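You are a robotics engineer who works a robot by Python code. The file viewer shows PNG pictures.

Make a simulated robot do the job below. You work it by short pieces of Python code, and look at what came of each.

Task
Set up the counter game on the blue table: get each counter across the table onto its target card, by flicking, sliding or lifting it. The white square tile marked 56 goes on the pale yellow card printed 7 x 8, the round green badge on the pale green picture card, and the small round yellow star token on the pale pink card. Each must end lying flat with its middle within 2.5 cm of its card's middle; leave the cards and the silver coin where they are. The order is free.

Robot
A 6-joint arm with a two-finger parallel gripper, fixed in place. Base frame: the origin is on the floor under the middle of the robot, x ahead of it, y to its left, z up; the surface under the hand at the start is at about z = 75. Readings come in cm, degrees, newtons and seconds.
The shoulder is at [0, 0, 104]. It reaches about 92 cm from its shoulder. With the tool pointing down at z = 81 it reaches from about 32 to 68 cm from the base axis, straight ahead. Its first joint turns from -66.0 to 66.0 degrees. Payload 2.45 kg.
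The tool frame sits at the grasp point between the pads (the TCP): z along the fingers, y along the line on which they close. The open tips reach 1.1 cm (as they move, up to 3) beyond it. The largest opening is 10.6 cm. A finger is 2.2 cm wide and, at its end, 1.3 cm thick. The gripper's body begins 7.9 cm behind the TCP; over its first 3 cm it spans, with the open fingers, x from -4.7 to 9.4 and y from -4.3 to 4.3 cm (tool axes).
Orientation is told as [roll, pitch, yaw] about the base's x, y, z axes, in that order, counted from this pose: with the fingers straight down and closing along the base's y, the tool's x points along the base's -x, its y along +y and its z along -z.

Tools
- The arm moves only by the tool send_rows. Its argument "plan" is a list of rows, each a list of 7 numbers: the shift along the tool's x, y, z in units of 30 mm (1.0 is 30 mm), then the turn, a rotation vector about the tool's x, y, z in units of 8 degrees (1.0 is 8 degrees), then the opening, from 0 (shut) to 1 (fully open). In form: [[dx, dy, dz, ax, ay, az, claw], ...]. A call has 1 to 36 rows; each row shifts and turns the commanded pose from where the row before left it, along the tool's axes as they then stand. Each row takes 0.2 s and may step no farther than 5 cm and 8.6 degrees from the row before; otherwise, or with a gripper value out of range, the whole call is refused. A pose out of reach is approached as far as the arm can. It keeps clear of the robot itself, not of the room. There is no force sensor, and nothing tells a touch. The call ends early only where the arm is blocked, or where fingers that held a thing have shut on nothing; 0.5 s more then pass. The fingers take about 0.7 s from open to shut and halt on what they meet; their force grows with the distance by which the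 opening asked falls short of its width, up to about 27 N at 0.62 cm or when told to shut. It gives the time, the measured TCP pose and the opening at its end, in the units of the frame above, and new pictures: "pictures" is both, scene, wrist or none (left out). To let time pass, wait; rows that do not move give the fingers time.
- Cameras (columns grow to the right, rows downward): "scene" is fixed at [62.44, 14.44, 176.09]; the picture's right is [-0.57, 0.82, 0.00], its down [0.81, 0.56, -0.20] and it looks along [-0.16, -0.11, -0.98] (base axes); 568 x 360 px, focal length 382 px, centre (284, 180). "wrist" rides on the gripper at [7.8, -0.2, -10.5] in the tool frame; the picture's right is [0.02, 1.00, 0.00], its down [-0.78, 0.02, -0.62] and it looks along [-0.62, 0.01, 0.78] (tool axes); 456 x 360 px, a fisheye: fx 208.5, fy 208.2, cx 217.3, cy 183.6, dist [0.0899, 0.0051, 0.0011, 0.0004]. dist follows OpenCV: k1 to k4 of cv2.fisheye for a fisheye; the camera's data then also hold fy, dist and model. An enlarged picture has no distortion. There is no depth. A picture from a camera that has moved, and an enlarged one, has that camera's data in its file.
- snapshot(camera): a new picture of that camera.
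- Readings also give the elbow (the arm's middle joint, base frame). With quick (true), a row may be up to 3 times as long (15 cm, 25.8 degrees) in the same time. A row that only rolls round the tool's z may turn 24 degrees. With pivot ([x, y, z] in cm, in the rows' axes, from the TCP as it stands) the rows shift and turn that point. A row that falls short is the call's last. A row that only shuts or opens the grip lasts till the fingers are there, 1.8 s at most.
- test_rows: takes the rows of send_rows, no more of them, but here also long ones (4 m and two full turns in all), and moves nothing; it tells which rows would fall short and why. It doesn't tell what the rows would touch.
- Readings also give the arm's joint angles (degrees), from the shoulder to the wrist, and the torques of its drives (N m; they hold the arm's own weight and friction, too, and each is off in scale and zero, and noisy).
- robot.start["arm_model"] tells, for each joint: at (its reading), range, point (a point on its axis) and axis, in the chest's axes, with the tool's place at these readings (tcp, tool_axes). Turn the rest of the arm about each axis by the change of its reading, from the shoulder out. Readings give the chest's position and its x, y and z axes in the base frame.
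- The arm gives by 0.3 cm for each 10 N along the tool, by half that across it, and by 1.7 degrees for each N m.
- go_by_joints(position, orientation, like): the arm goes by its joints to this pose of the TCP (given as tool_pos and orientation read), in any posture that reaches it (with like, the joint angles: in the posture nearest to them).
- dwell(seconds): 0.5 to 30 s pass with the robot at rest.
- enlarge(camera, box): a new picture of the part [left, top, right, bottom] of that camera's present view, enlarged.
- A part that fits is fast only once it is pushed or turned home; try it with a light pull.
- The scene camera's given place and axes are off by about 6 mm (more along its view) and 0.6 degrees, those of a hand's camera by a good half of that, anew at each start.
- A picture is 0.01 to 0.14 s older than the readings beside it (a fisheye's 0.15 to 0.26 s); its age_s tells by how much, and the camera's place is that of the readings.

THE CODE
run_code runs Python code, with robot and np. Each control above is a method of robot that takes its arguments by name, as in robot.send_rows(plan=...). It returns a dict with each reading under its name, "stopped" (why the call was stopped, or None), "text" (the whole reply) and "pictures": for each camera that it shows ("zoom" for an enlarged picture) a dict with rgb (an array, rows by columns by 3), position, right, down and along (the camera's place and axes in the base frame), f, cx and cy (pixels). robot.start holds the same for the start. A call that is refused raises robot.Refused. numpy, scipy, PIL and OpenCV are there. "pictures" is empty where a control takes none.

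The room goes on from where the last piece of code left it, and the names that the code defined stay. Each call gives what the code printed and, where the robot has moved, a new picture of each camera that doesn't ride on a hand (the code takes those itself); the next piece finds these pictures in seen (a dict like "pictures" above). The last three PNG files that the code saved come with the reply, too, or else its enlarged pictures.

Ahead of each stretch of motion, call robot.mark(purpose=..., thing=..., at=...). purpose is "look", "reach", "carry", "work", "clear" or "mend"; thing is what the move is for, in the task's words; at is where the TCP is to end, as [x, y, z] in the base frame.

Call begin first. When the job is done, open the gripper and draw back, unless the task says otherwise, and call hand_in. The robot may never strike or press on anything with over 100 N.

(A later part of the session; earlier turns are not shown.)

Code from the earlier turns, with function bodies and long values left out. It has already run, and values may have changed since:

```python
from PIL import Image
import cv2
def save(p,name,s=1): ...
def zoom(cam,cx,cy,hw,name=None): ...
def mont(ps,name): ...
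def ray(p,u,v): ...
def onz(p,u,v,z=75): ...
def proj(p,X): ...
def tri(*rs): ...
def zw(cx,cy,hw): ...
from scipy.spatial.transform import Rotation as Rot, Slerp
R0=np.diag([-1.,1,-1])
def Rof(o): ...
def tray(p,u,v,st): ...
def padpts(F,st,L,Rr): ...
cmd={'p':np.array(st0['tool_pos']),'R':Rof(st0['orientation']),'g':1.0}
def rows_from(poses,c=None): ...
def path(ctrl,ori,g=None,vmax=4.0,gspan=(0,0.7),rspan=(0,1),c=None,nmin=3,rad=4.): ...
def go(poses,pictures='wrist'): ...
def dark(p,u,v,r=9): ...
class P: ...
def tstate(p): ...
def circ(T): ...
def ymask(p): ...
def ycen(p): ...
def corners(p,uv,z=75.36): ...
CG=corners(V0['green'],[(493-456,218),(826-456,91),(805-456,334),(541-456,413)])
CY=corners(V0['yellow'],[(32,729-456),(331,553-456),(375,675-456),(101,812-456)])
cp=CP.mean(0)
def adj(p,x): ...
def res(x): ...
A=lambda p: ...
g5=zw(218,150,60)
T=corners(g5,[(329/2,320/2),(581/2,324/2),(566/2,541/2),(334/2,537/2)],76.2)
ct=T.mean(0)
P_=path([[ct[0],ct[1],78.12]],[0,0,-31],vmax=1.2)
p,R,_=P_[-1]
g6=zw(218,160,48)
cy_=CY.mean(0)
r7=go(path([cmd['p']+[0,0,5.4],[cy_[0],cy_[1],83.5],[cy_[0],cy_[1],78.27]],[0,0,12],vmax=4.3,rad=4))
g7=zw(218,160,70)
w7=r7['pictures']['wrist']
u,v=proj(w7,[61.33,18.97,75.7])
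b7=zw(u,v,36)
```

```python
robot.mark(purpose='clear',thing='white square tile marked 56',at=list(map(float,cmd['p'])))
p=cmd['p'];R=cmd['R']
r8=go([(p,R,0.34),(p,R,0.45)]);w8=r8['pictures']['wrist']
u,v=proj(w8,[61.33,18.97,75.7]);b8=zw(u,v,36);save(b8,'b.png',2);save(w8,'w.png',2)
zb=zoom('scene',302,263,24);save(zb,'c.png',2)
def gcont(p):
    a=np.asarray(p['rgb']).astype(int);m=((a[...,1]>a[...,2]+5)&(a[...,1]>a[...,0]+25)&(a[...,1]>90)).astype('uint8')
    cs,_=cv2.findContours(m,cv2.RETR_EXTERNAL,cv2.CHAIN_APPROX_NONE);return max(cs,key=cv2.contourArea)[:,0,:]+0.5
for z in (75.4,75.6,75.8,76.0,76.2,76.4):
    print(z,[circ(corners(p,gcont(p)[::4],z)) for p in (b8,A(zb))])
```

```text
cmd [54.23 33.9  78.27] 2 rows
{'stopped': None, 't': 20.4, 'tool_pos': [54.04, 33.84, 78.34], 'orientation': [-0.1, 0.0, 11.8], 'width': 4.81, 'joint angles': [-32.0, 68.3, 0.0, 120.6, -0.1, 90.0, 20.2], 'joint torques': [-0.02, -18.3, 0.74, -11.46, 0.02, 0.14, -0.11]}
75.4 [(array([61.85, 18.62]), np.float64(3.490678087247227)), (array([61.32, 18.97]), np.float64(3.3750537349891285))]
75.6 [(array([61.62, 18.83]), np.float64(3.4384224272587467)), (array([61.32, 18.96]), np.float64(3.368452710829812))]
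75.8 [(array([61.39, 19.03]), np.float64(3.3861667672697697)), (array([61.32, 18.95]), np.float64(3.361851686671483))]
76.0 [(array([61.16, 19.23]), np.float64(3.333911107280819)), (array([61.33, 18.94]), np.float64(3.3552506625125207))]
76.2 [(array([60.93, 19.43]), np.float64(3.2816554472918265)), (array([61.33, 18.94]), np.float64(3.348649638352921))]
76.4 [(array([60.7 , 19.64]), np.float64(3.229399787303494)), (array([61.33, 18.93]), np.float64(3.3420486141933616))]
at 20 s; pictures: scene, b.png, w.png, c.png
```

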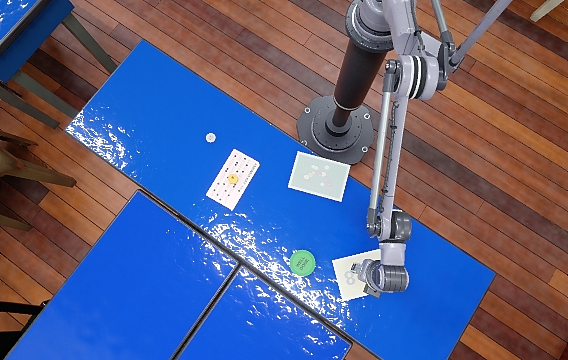

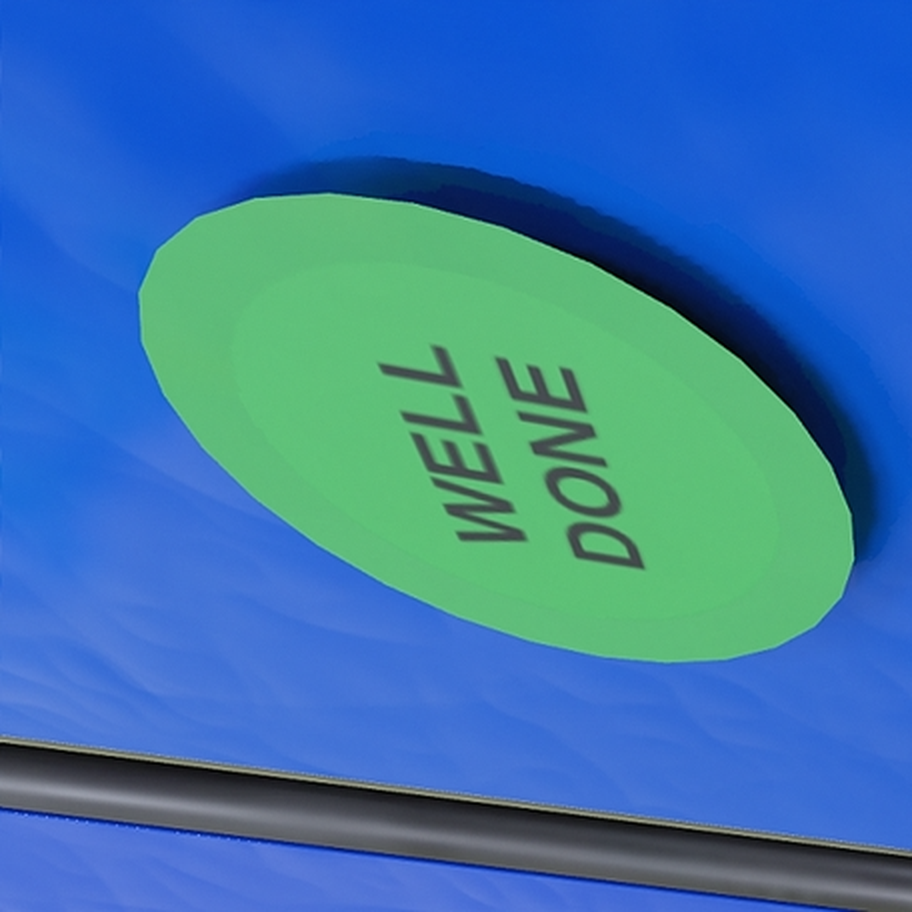

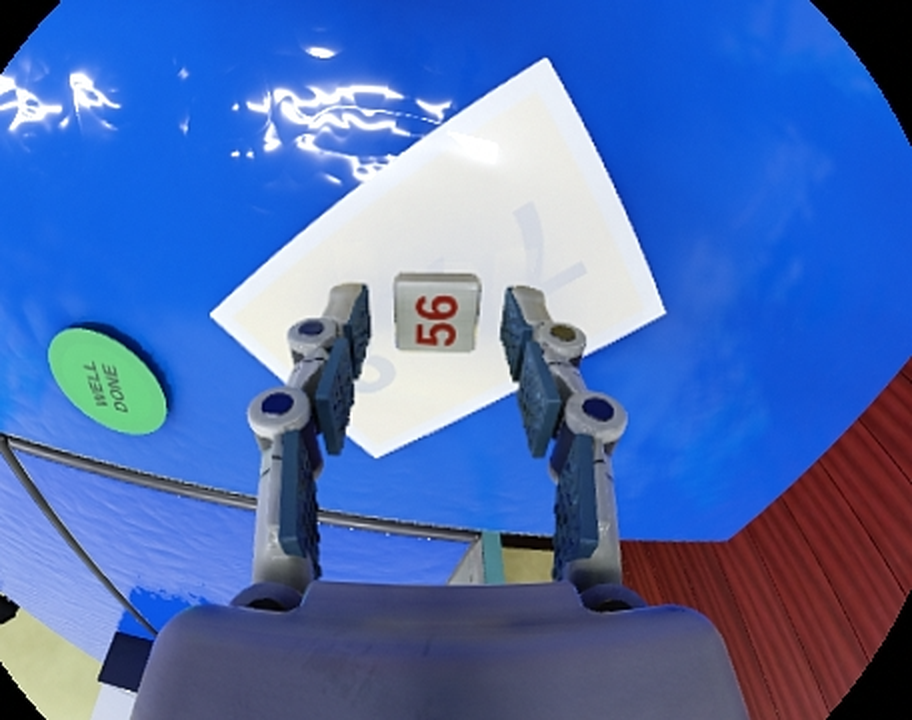

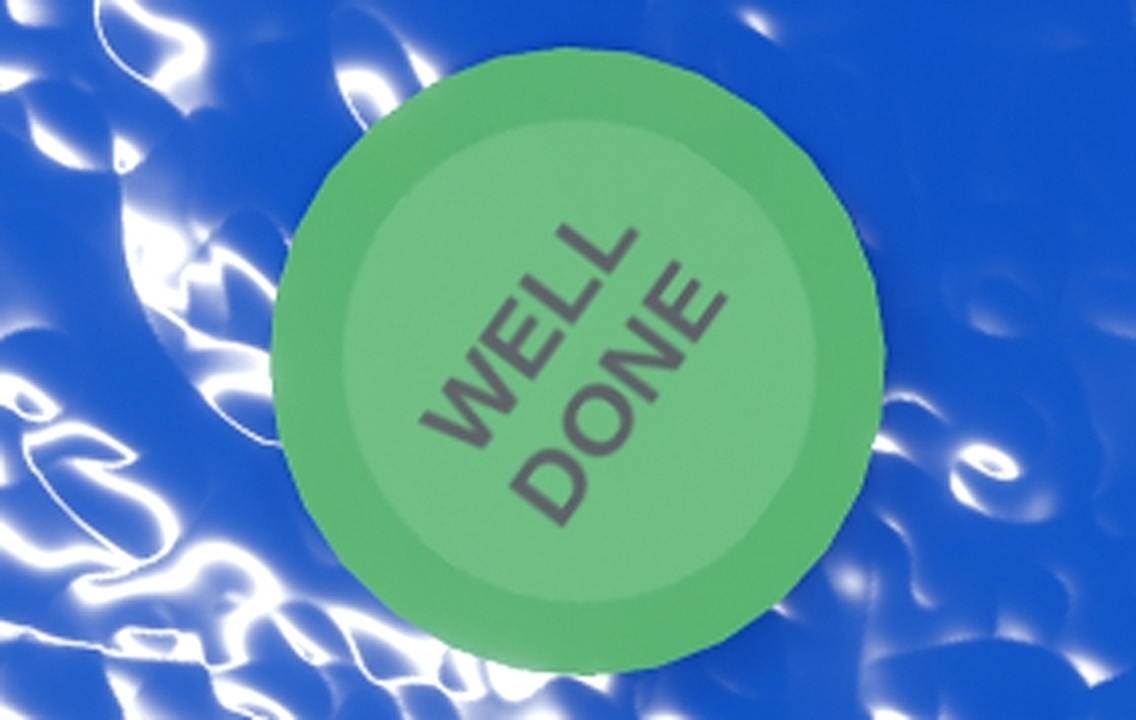

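```python
robot.mark(purpose='reach',thing='round green badge',at=[61.35,18.98,77.6])
p=cmd['p']
r9=go(path([p+[0,0,4.2],[61.35,18.98,82.3],[61.35,18.98,79.5]],[0,0,12],g=0.8,vmax=3.5,rad=3,gspan=(0.15,0.75)))
g9=zw(218,155,80);save(g9,'a.png',2);print(tstate(g9)[1])
print(circ(corners(g9,gcont(g9)[::4],75.8)))
F9=[zw(146,168,30),zw(290,170,30)];mont(F9,'c.png')
z9=zoom('scene',365,274,50,'b.png')
```

```text
cmd [61.35 18.98 79.5 ] 9 rows
{'stopped': None, 't': 22.6, 'tool_pos': [61.28, 18.9, 79.37], 'orientation': [0.1, -0.1, 11.8], 'width': 8.48, 'joint angles': [-17.1, 67.7, 0.0, 118.6, 0.1, 90.0, 5.2], 'joint torques': [-0.21, -18.69, 0.46, -11.13, -0.05, 0.14, -0.03]}
[61.3  19.02 79.43]
(array([61.08, 18.96]), np.float64(3.2780842111778328))
at 23 s; pictures: scene, a.png, c.png, b.png
```

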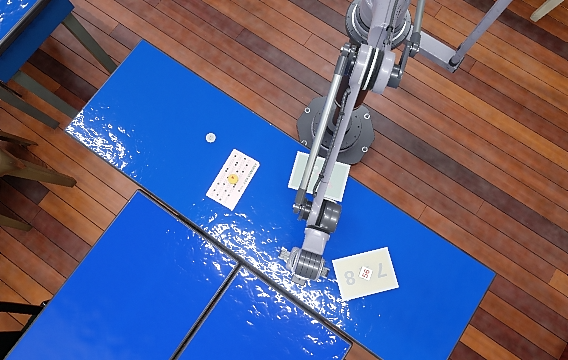

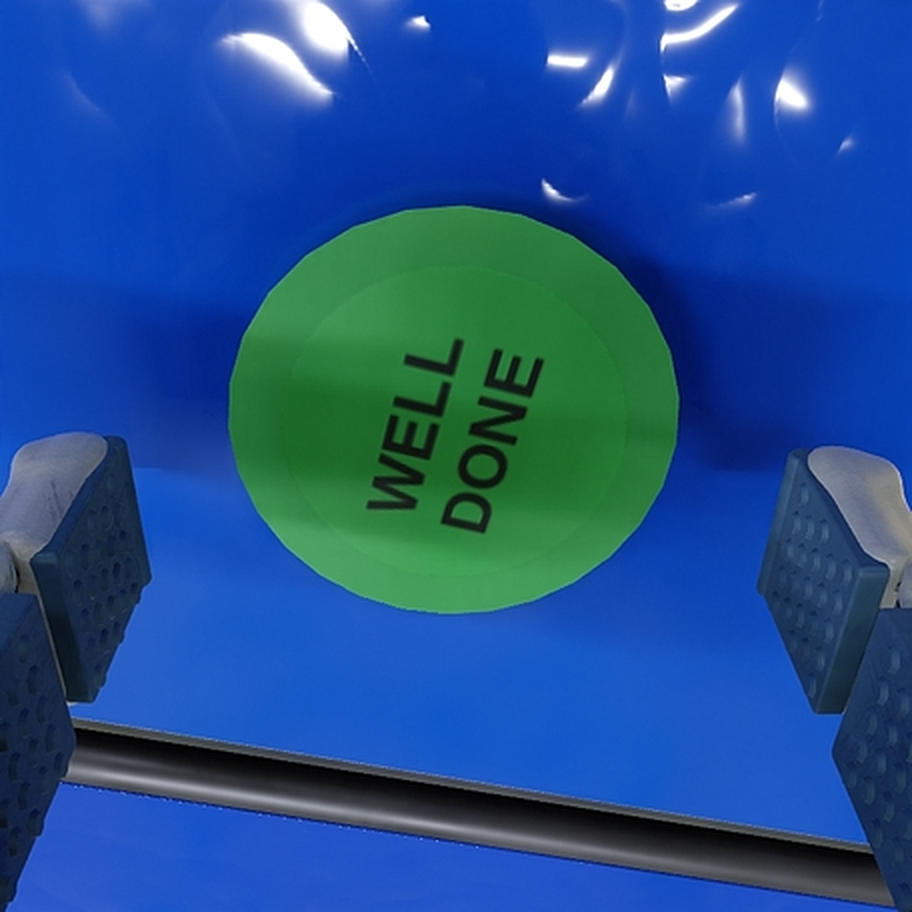

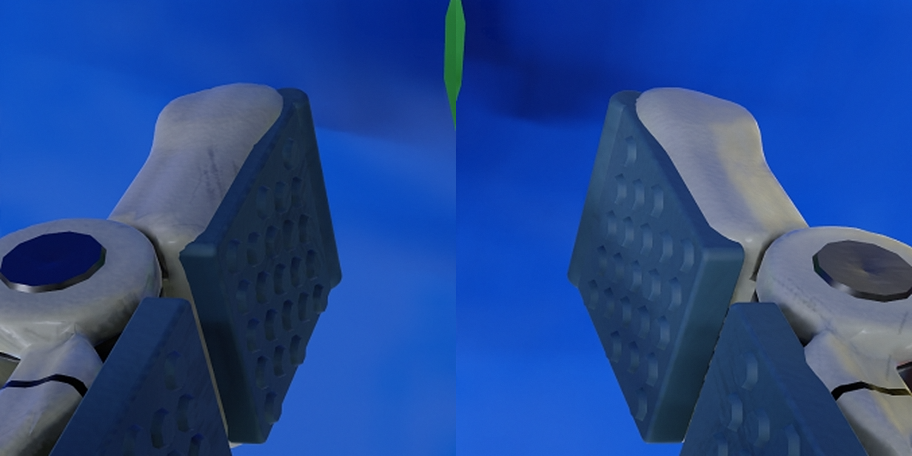

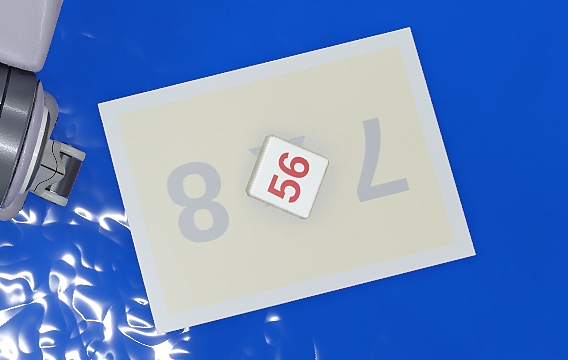

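```python
R,t=tstate(F9[0]);st9={'tool_pos':t,'orientation':Rot.from_matrix(R@R0).as_euler('xyz',degrees=True),'width':8.48}
padpts(F9,st9,[(306,94),(342,279)],[(156,96),(112,277)])
o,d1=tray(F9[0],306,94,st9);o,d2=tray(F9[1],156,96,st9);s_=np.linalg.lstsq(np.c_[-d1,d2],np.array([0,8.48,0]),rcond=None)[0];e848=(o+s_[0]*d1)[2]
c_,L_=circ(np.array([[10.61/2,0.67],[8.48/2,e848],[4.22/2,2.53]]))
ext=lambda w:c_[1]+np.sqrt(L_**2-(w/2-c_[0])**2)
print(c_,L_,ext(2.8),ext(6.7))
zg=78.08-(ext(2.8)-ext(6.7));print(zg)
assert 77.45<zg<77.8
P_=path([[61.35,18.98,zg]],[0,0,12],vmax=1.2);p,R,_=P_[-1]
r10=go(P_+[(p,R,0.72),(p,R,0.65),(p,R,0.57),(p,R,0.57)])
g10=zw(218,165,80);save(g10,'a.png',2);print(tstate(g10)[1]);print(circ(corners(g10,gcont(g10)[::4],75.8)))
```

```text
[ 1.16 -4.22  1.59] [1.16 4.26 1.59]
[-1.02 -4.21  1.59] [-1.01  4.27  1.6 ]
cam [  7.8  -0.2 -10.5]
[ 0.69 -3.58] 6.273611579806072 2.652360556667782 2.1012855100661785
77.52892495339839
cmd [61.35 18.98 77.53] 7 rows
{'stopped': None, 't': 24.7, 'tool_pos': [61.32, 18.79, 77.72], 'orientation': [0.0, -0.1, 11.8], 'width': 6.09, 'joint angles': [-17.1, 69.9, 0.0, 120.0, 0.0, 90.0, 5.3], 'joint torques': [-0.51, -17.04, 0.54, -10.44, 0.13, 0.21, -0.1]}
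[61.47 19.09 77.65]
(array([61.3 , 19.23]), np.float64(3.115307916508365))
at 25 s; pictures: scene, a.png
```

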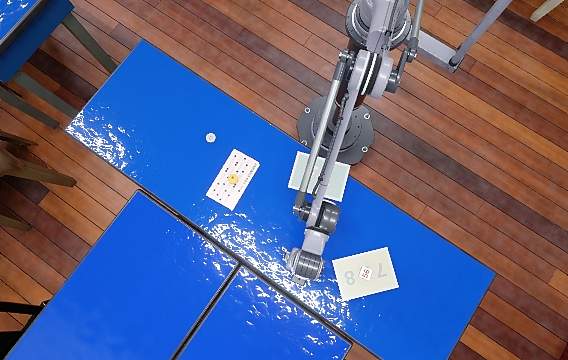

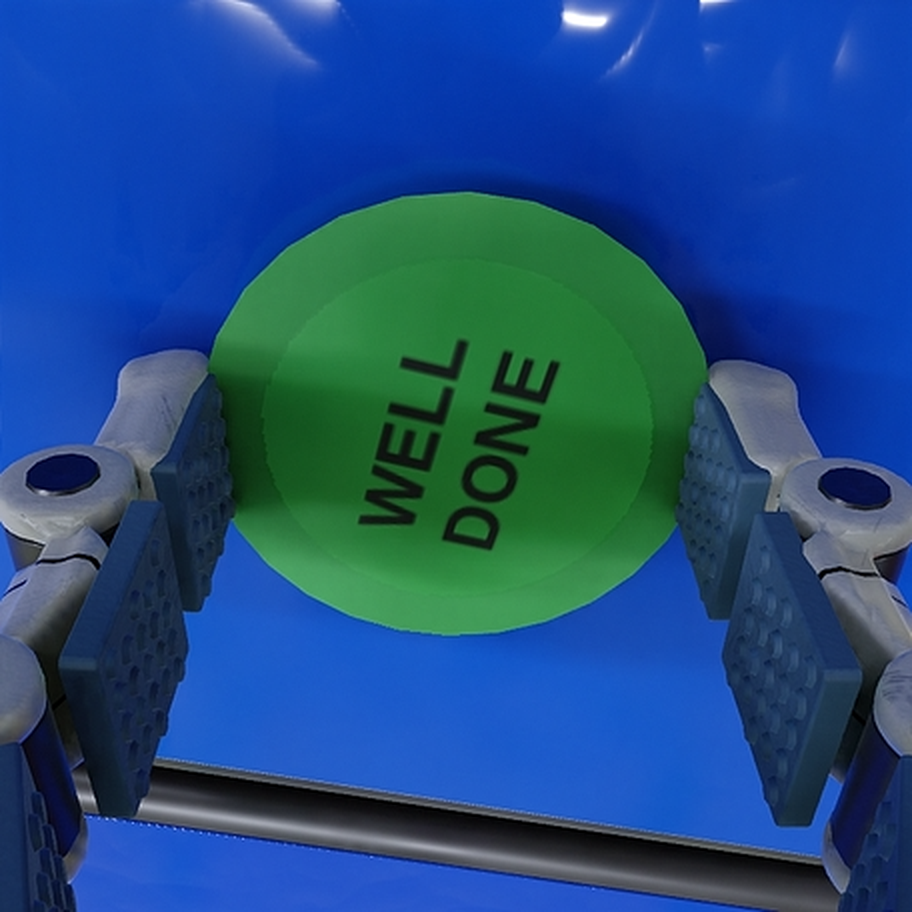

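```python
F10=[zw(170,163,24),zw(266,165,24)]
ims=[np.clip(255*(np.asarray(p['rgb'])/255.)**0.65,0,255).astype('uint8') for p in F10]
Image.fromarray(np.hstack(ims)).resize((1368,684),Image.LANCZOS).save('a.png')
C=gcont(g10);m=(C[:,1]<170)|(C[:,1]>275)
for z in (75.4,75.6,75.8,76): print(z,circ(corners(g10,C[m][::3],z)))
zoom('scene',302,263,30,'b.png');
for (a,b) in [((468,341),(462,387)),((493,548),(643,567)),((359,524),(458,541))]:
    print(tri(ray(g10,a[0]/2,a[1]/2),ray(b8,b[0]/2,b[1]/2)))
```

```text
75.4 (array([61.61, 19.15]), np.float64(3.478803690315798))
75.6 (array([61.48, 19.12]), np.float64(3.4241913874853624))
75.8 (array([61.36, 19.09]), np.float64(3.369579084654505))
76 (array([61.24, 19.06]), np.float64(3.3149667818237543))
(array([59.98, 18.95, 75.96]), [0.22, 0.22])
(array([62.84, 19.97, 75.91]), [0.0, 0.0])
(array([62.85, 18.03, 75.93]), [0.0, 0.0])
at 25 s; pictures: a.png, b.png
```

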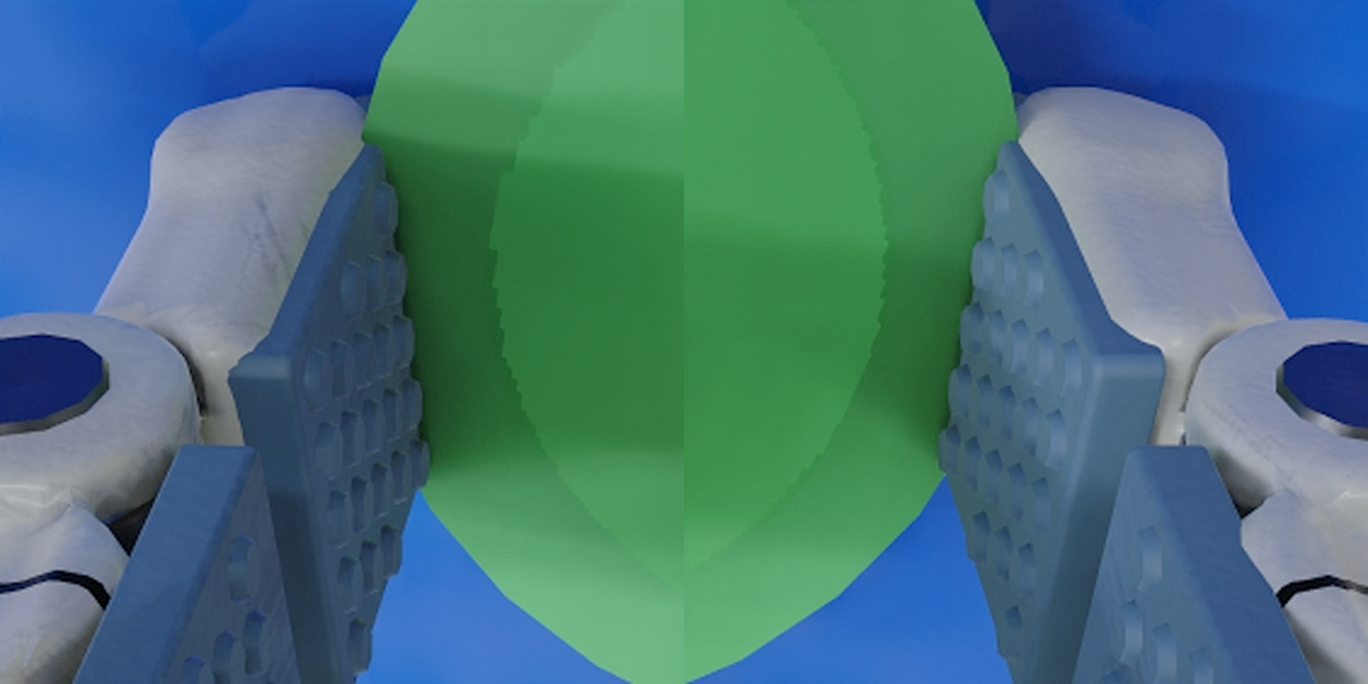

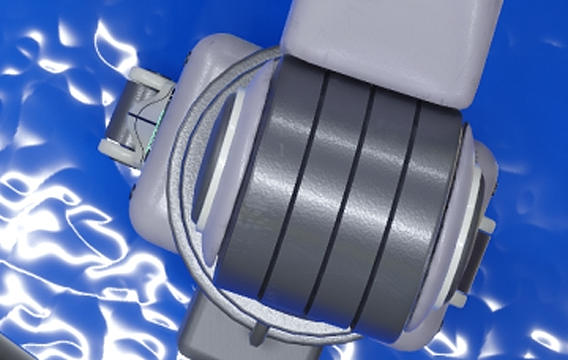

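```python
p=cmd['p'].copy();R=cmd['R'];p1=p.copy();p1[2]=77.72;p[2]=77.8
r11=go([(p1,R,0.53),(p,R,0.47),(p,R,0.47)])
g11=zw(218,165,80);save(g11,'b.png',2);print(tstate(g11)[1])
F11=[zw(174,163,24),zw(262,165,24)]
ims=[np.clip(255*(np.asarray(p['rgb'])/255.)**0.65,0,255).astype('uint8') for p in F11]
Image.fromarray(np.hstack(ims)).resize((1368,684),Image.LANCZOS).save('a.png')
```

```text
cmd [61.35 18.98 77.8 ] 3 rows
{'stopped': None, 't': 25.6, 'tool_pos': [61.26, 18.98, 77.8], 'orientation': [0.0, -0.1, 11.8], 'width': 5.44, 'joint angles': [-17.2, 69.7, 0.0, 120.0, 0.0, 90.0, 5.4], 'joint torques': [0.05, -18.4, 0.4, -11.83, 0.01, 0.19, -0.09]}
[61.4  19.08 77.72]
at 26 s; pictures: scene, b.png, a.png
```

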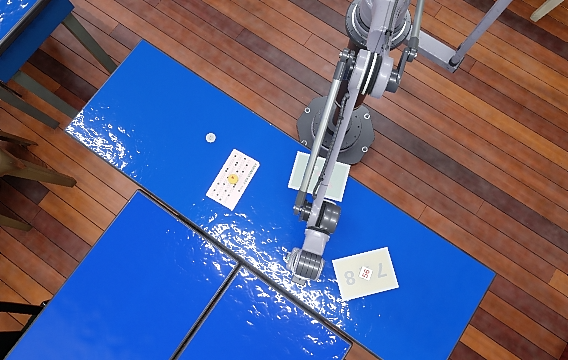

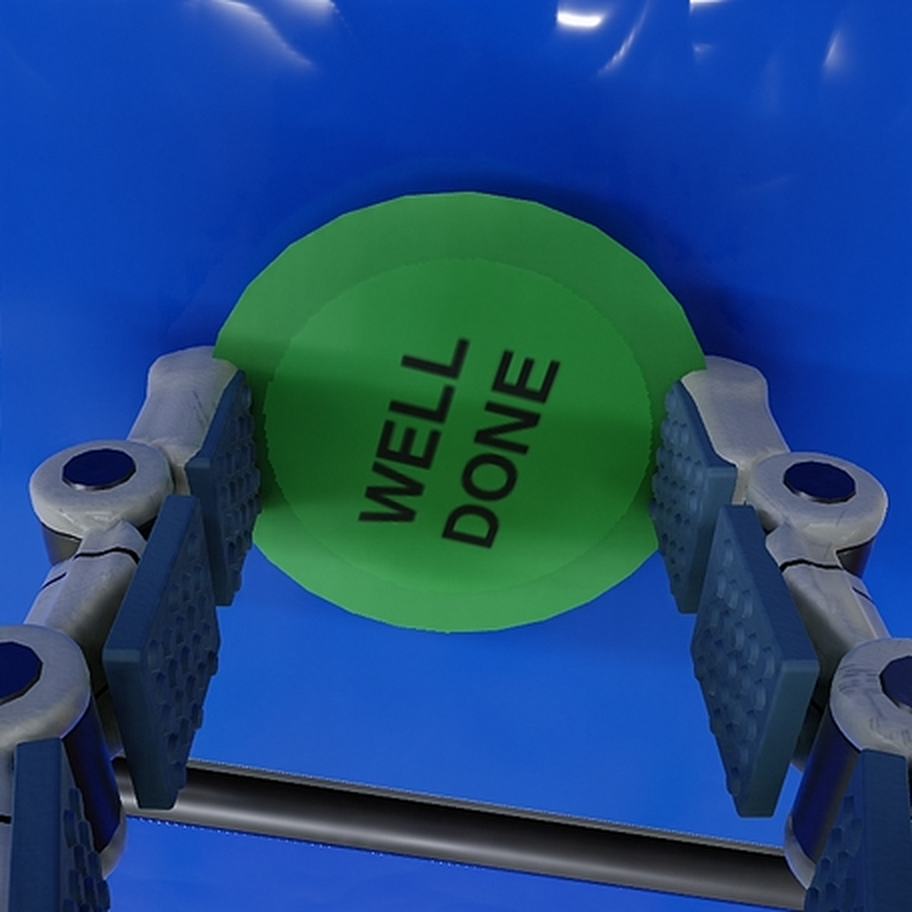

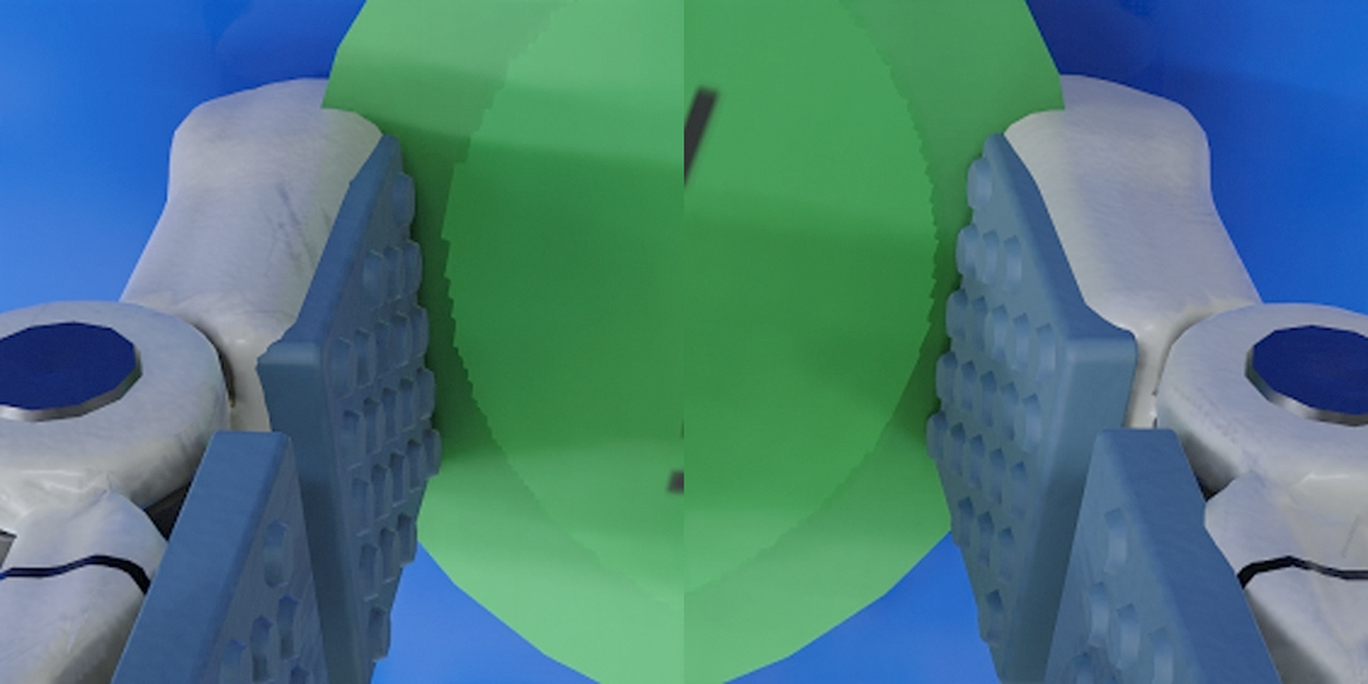

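```python
cg=CG.mean(0)
robot.mark(purpose='carry',thing='round green badge',at=[cg[0],cg[1],77.92])
r12=go(path([cmd['p']+[0,0,4],[cg[0],cg[1],81.8],[cg[0],cg[1],77.92]],[0,0,12],vmax=3.3,rad=3))
g12=zw(218,165,80);save(g12,'a.png',2);print(tstate(g12)[1]);save(r12['pictures']['wrist'],'w.png',2)
```

```text
cmd [39.45  9.65 77.92] 13 rows
{'stopped': None, 't': 28.6, 'tool_pos': [39.26, 9.66, 78.02], 'orientation': [-0.1, 0.0, 11.8], 'width': 5.44, 'joint angles': [-13.9, 41.0, 0.0, 159.7, -0.1, 90.0, 2.1], 'joint torques': [-0.36, -11.84, 0.39, -6.81, -0.04, 0.09, -0.13]}
[39.36  9.72 77.9 ]
at 29 s; pictures: scene, a.png, w.png
```

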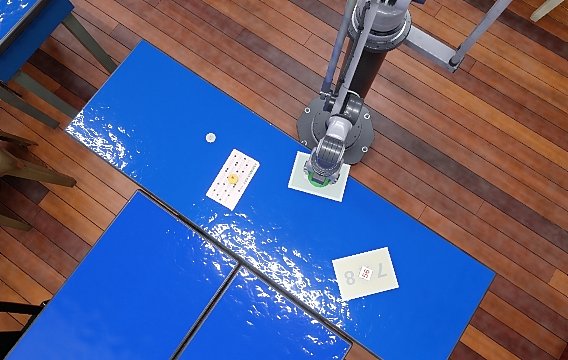

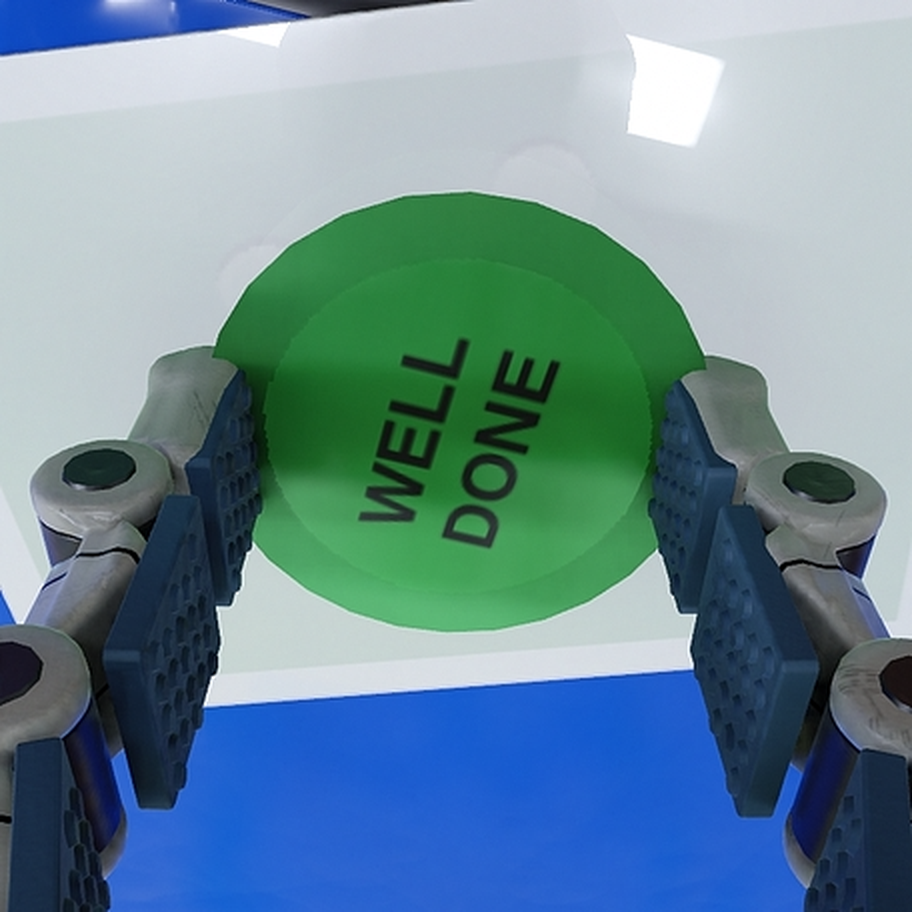

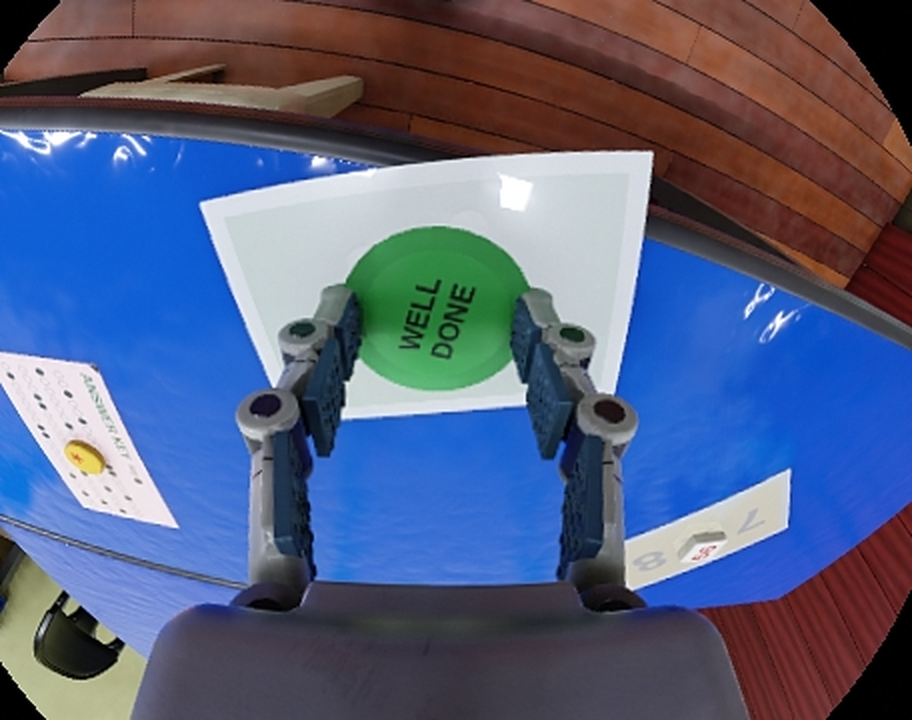

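```python
robot.mark(purpose='clear',thing='round green badge',at=[39.45,9.65,93])
p=cmd['p'].copy();R=cmd['R']
c2={'p':p,'R':R,'g':0.8}
r13=go([(p,R,0.6),(p,R,0.8),(p,R,0.8)]+path([[p[0],p[1],93]],[0,0,12],g=1.0,vmax=3.8,c=c2))
wf=r13['pictures']['wrist'];save(wf,'w.png',2)
E={'pink':zoom('scene',233,179,55),'yellow':zoom('scene',365,274,50),'green':zoom('scene',318,177,50),'coin':zoom('scene',211,138,30)}
mont(E.values(),'a.png')
u,v=proj(wf,cg);gf=zw(u,v,70);save(gf,'b.png',2)
print('badge',circ(corners(gf,gcont(gf)[::4],75.9)),cg)
print('star',onz(A(E['pink']),*ycen(E['pink']),75.9),cp)
```

```text
cmd [39.45  9.65 93.  ] 9 rows
{'stopped': None, 't': 31.2, 'tool_pos': [39.49, 9.55, 93.08], 'orientation': [-0.1, 0.1, 11.8], 'width': 10.54, 'joint angles': [-13.7, 15.7, 0.0, 129.3, -0.1, 90.1, 1.9], 'joint torques': [0.49, -10.11, 0.65, -10.45, -0.02, 0.08, -0.17]}
badge (array([39.41,  9.9 ]), np.float64(3.4576495418868802)) [39.45  9.65 75.36]
star [53.62 -9.13 75.9 ] [53.51 -9.22 75.36]
at 31 s; pictures: scene, w.png, a.png, b.png
```

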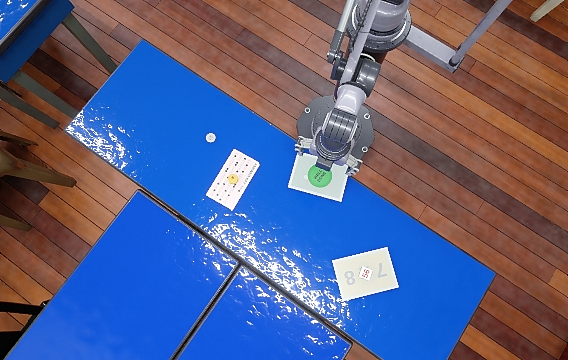

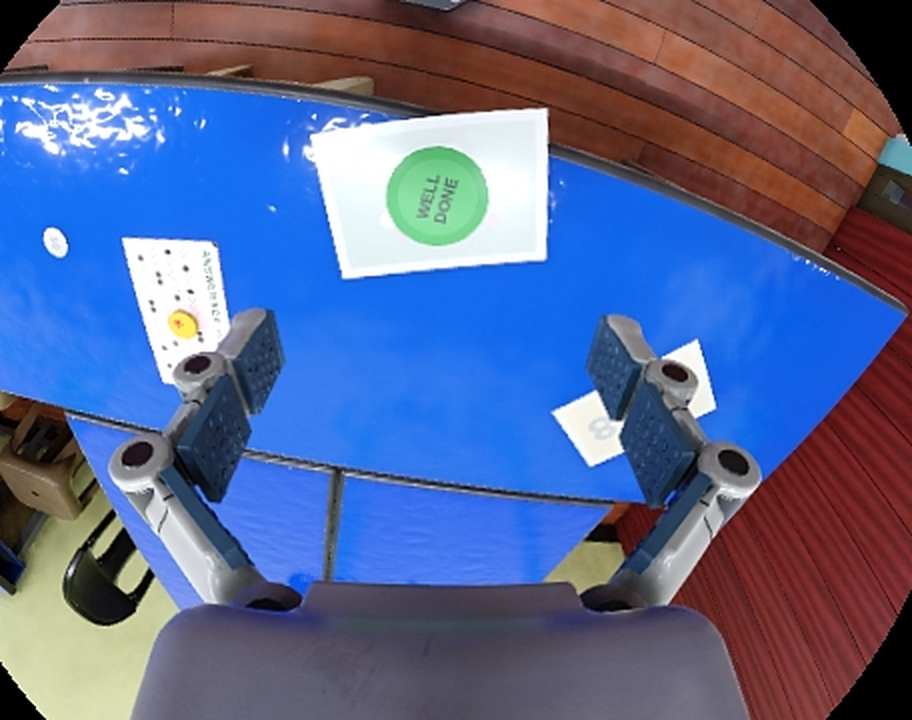

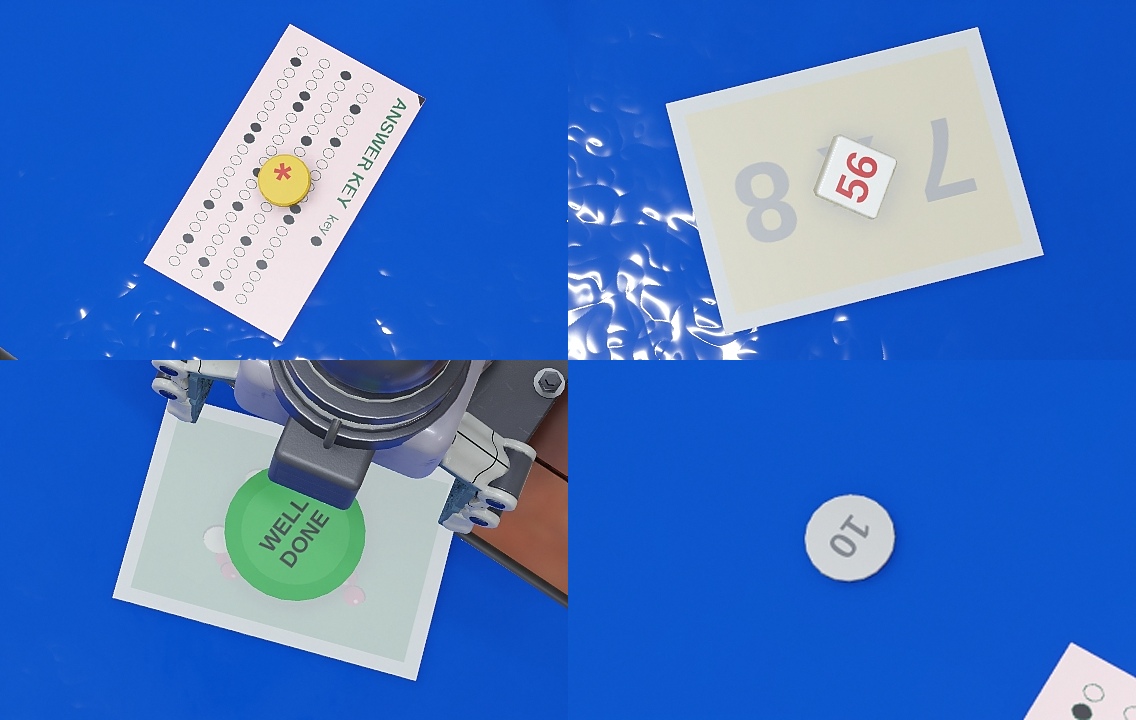

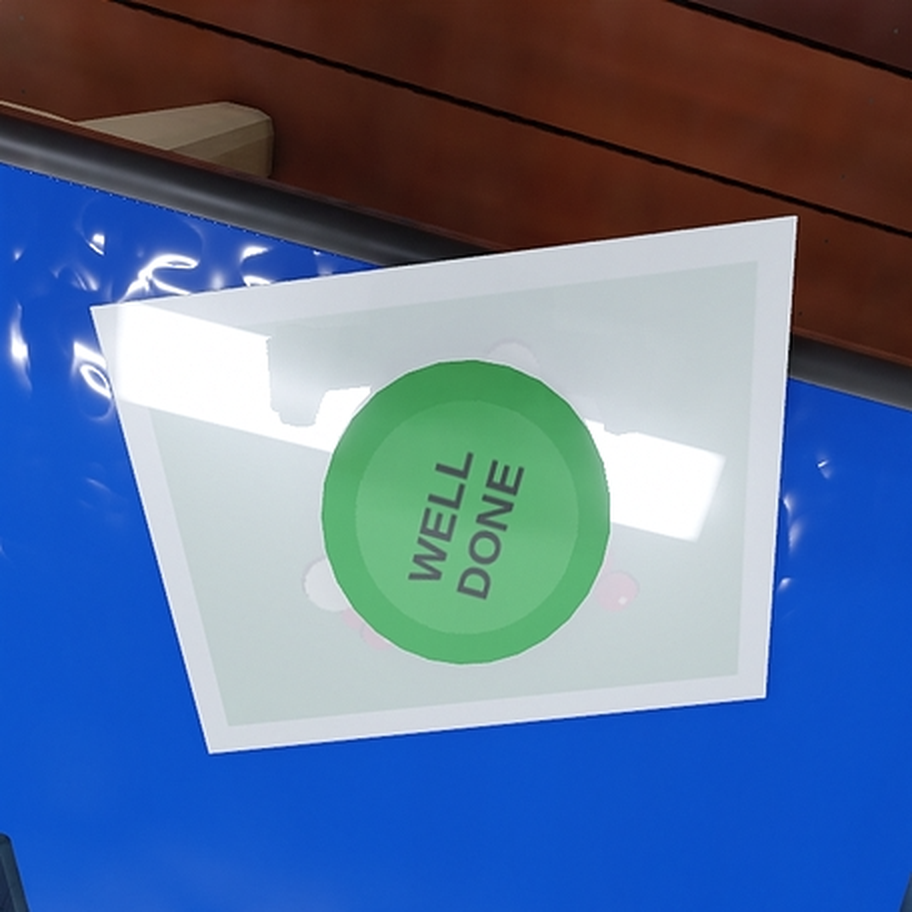

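Request:
hand_in()

```text
Handed in.
```

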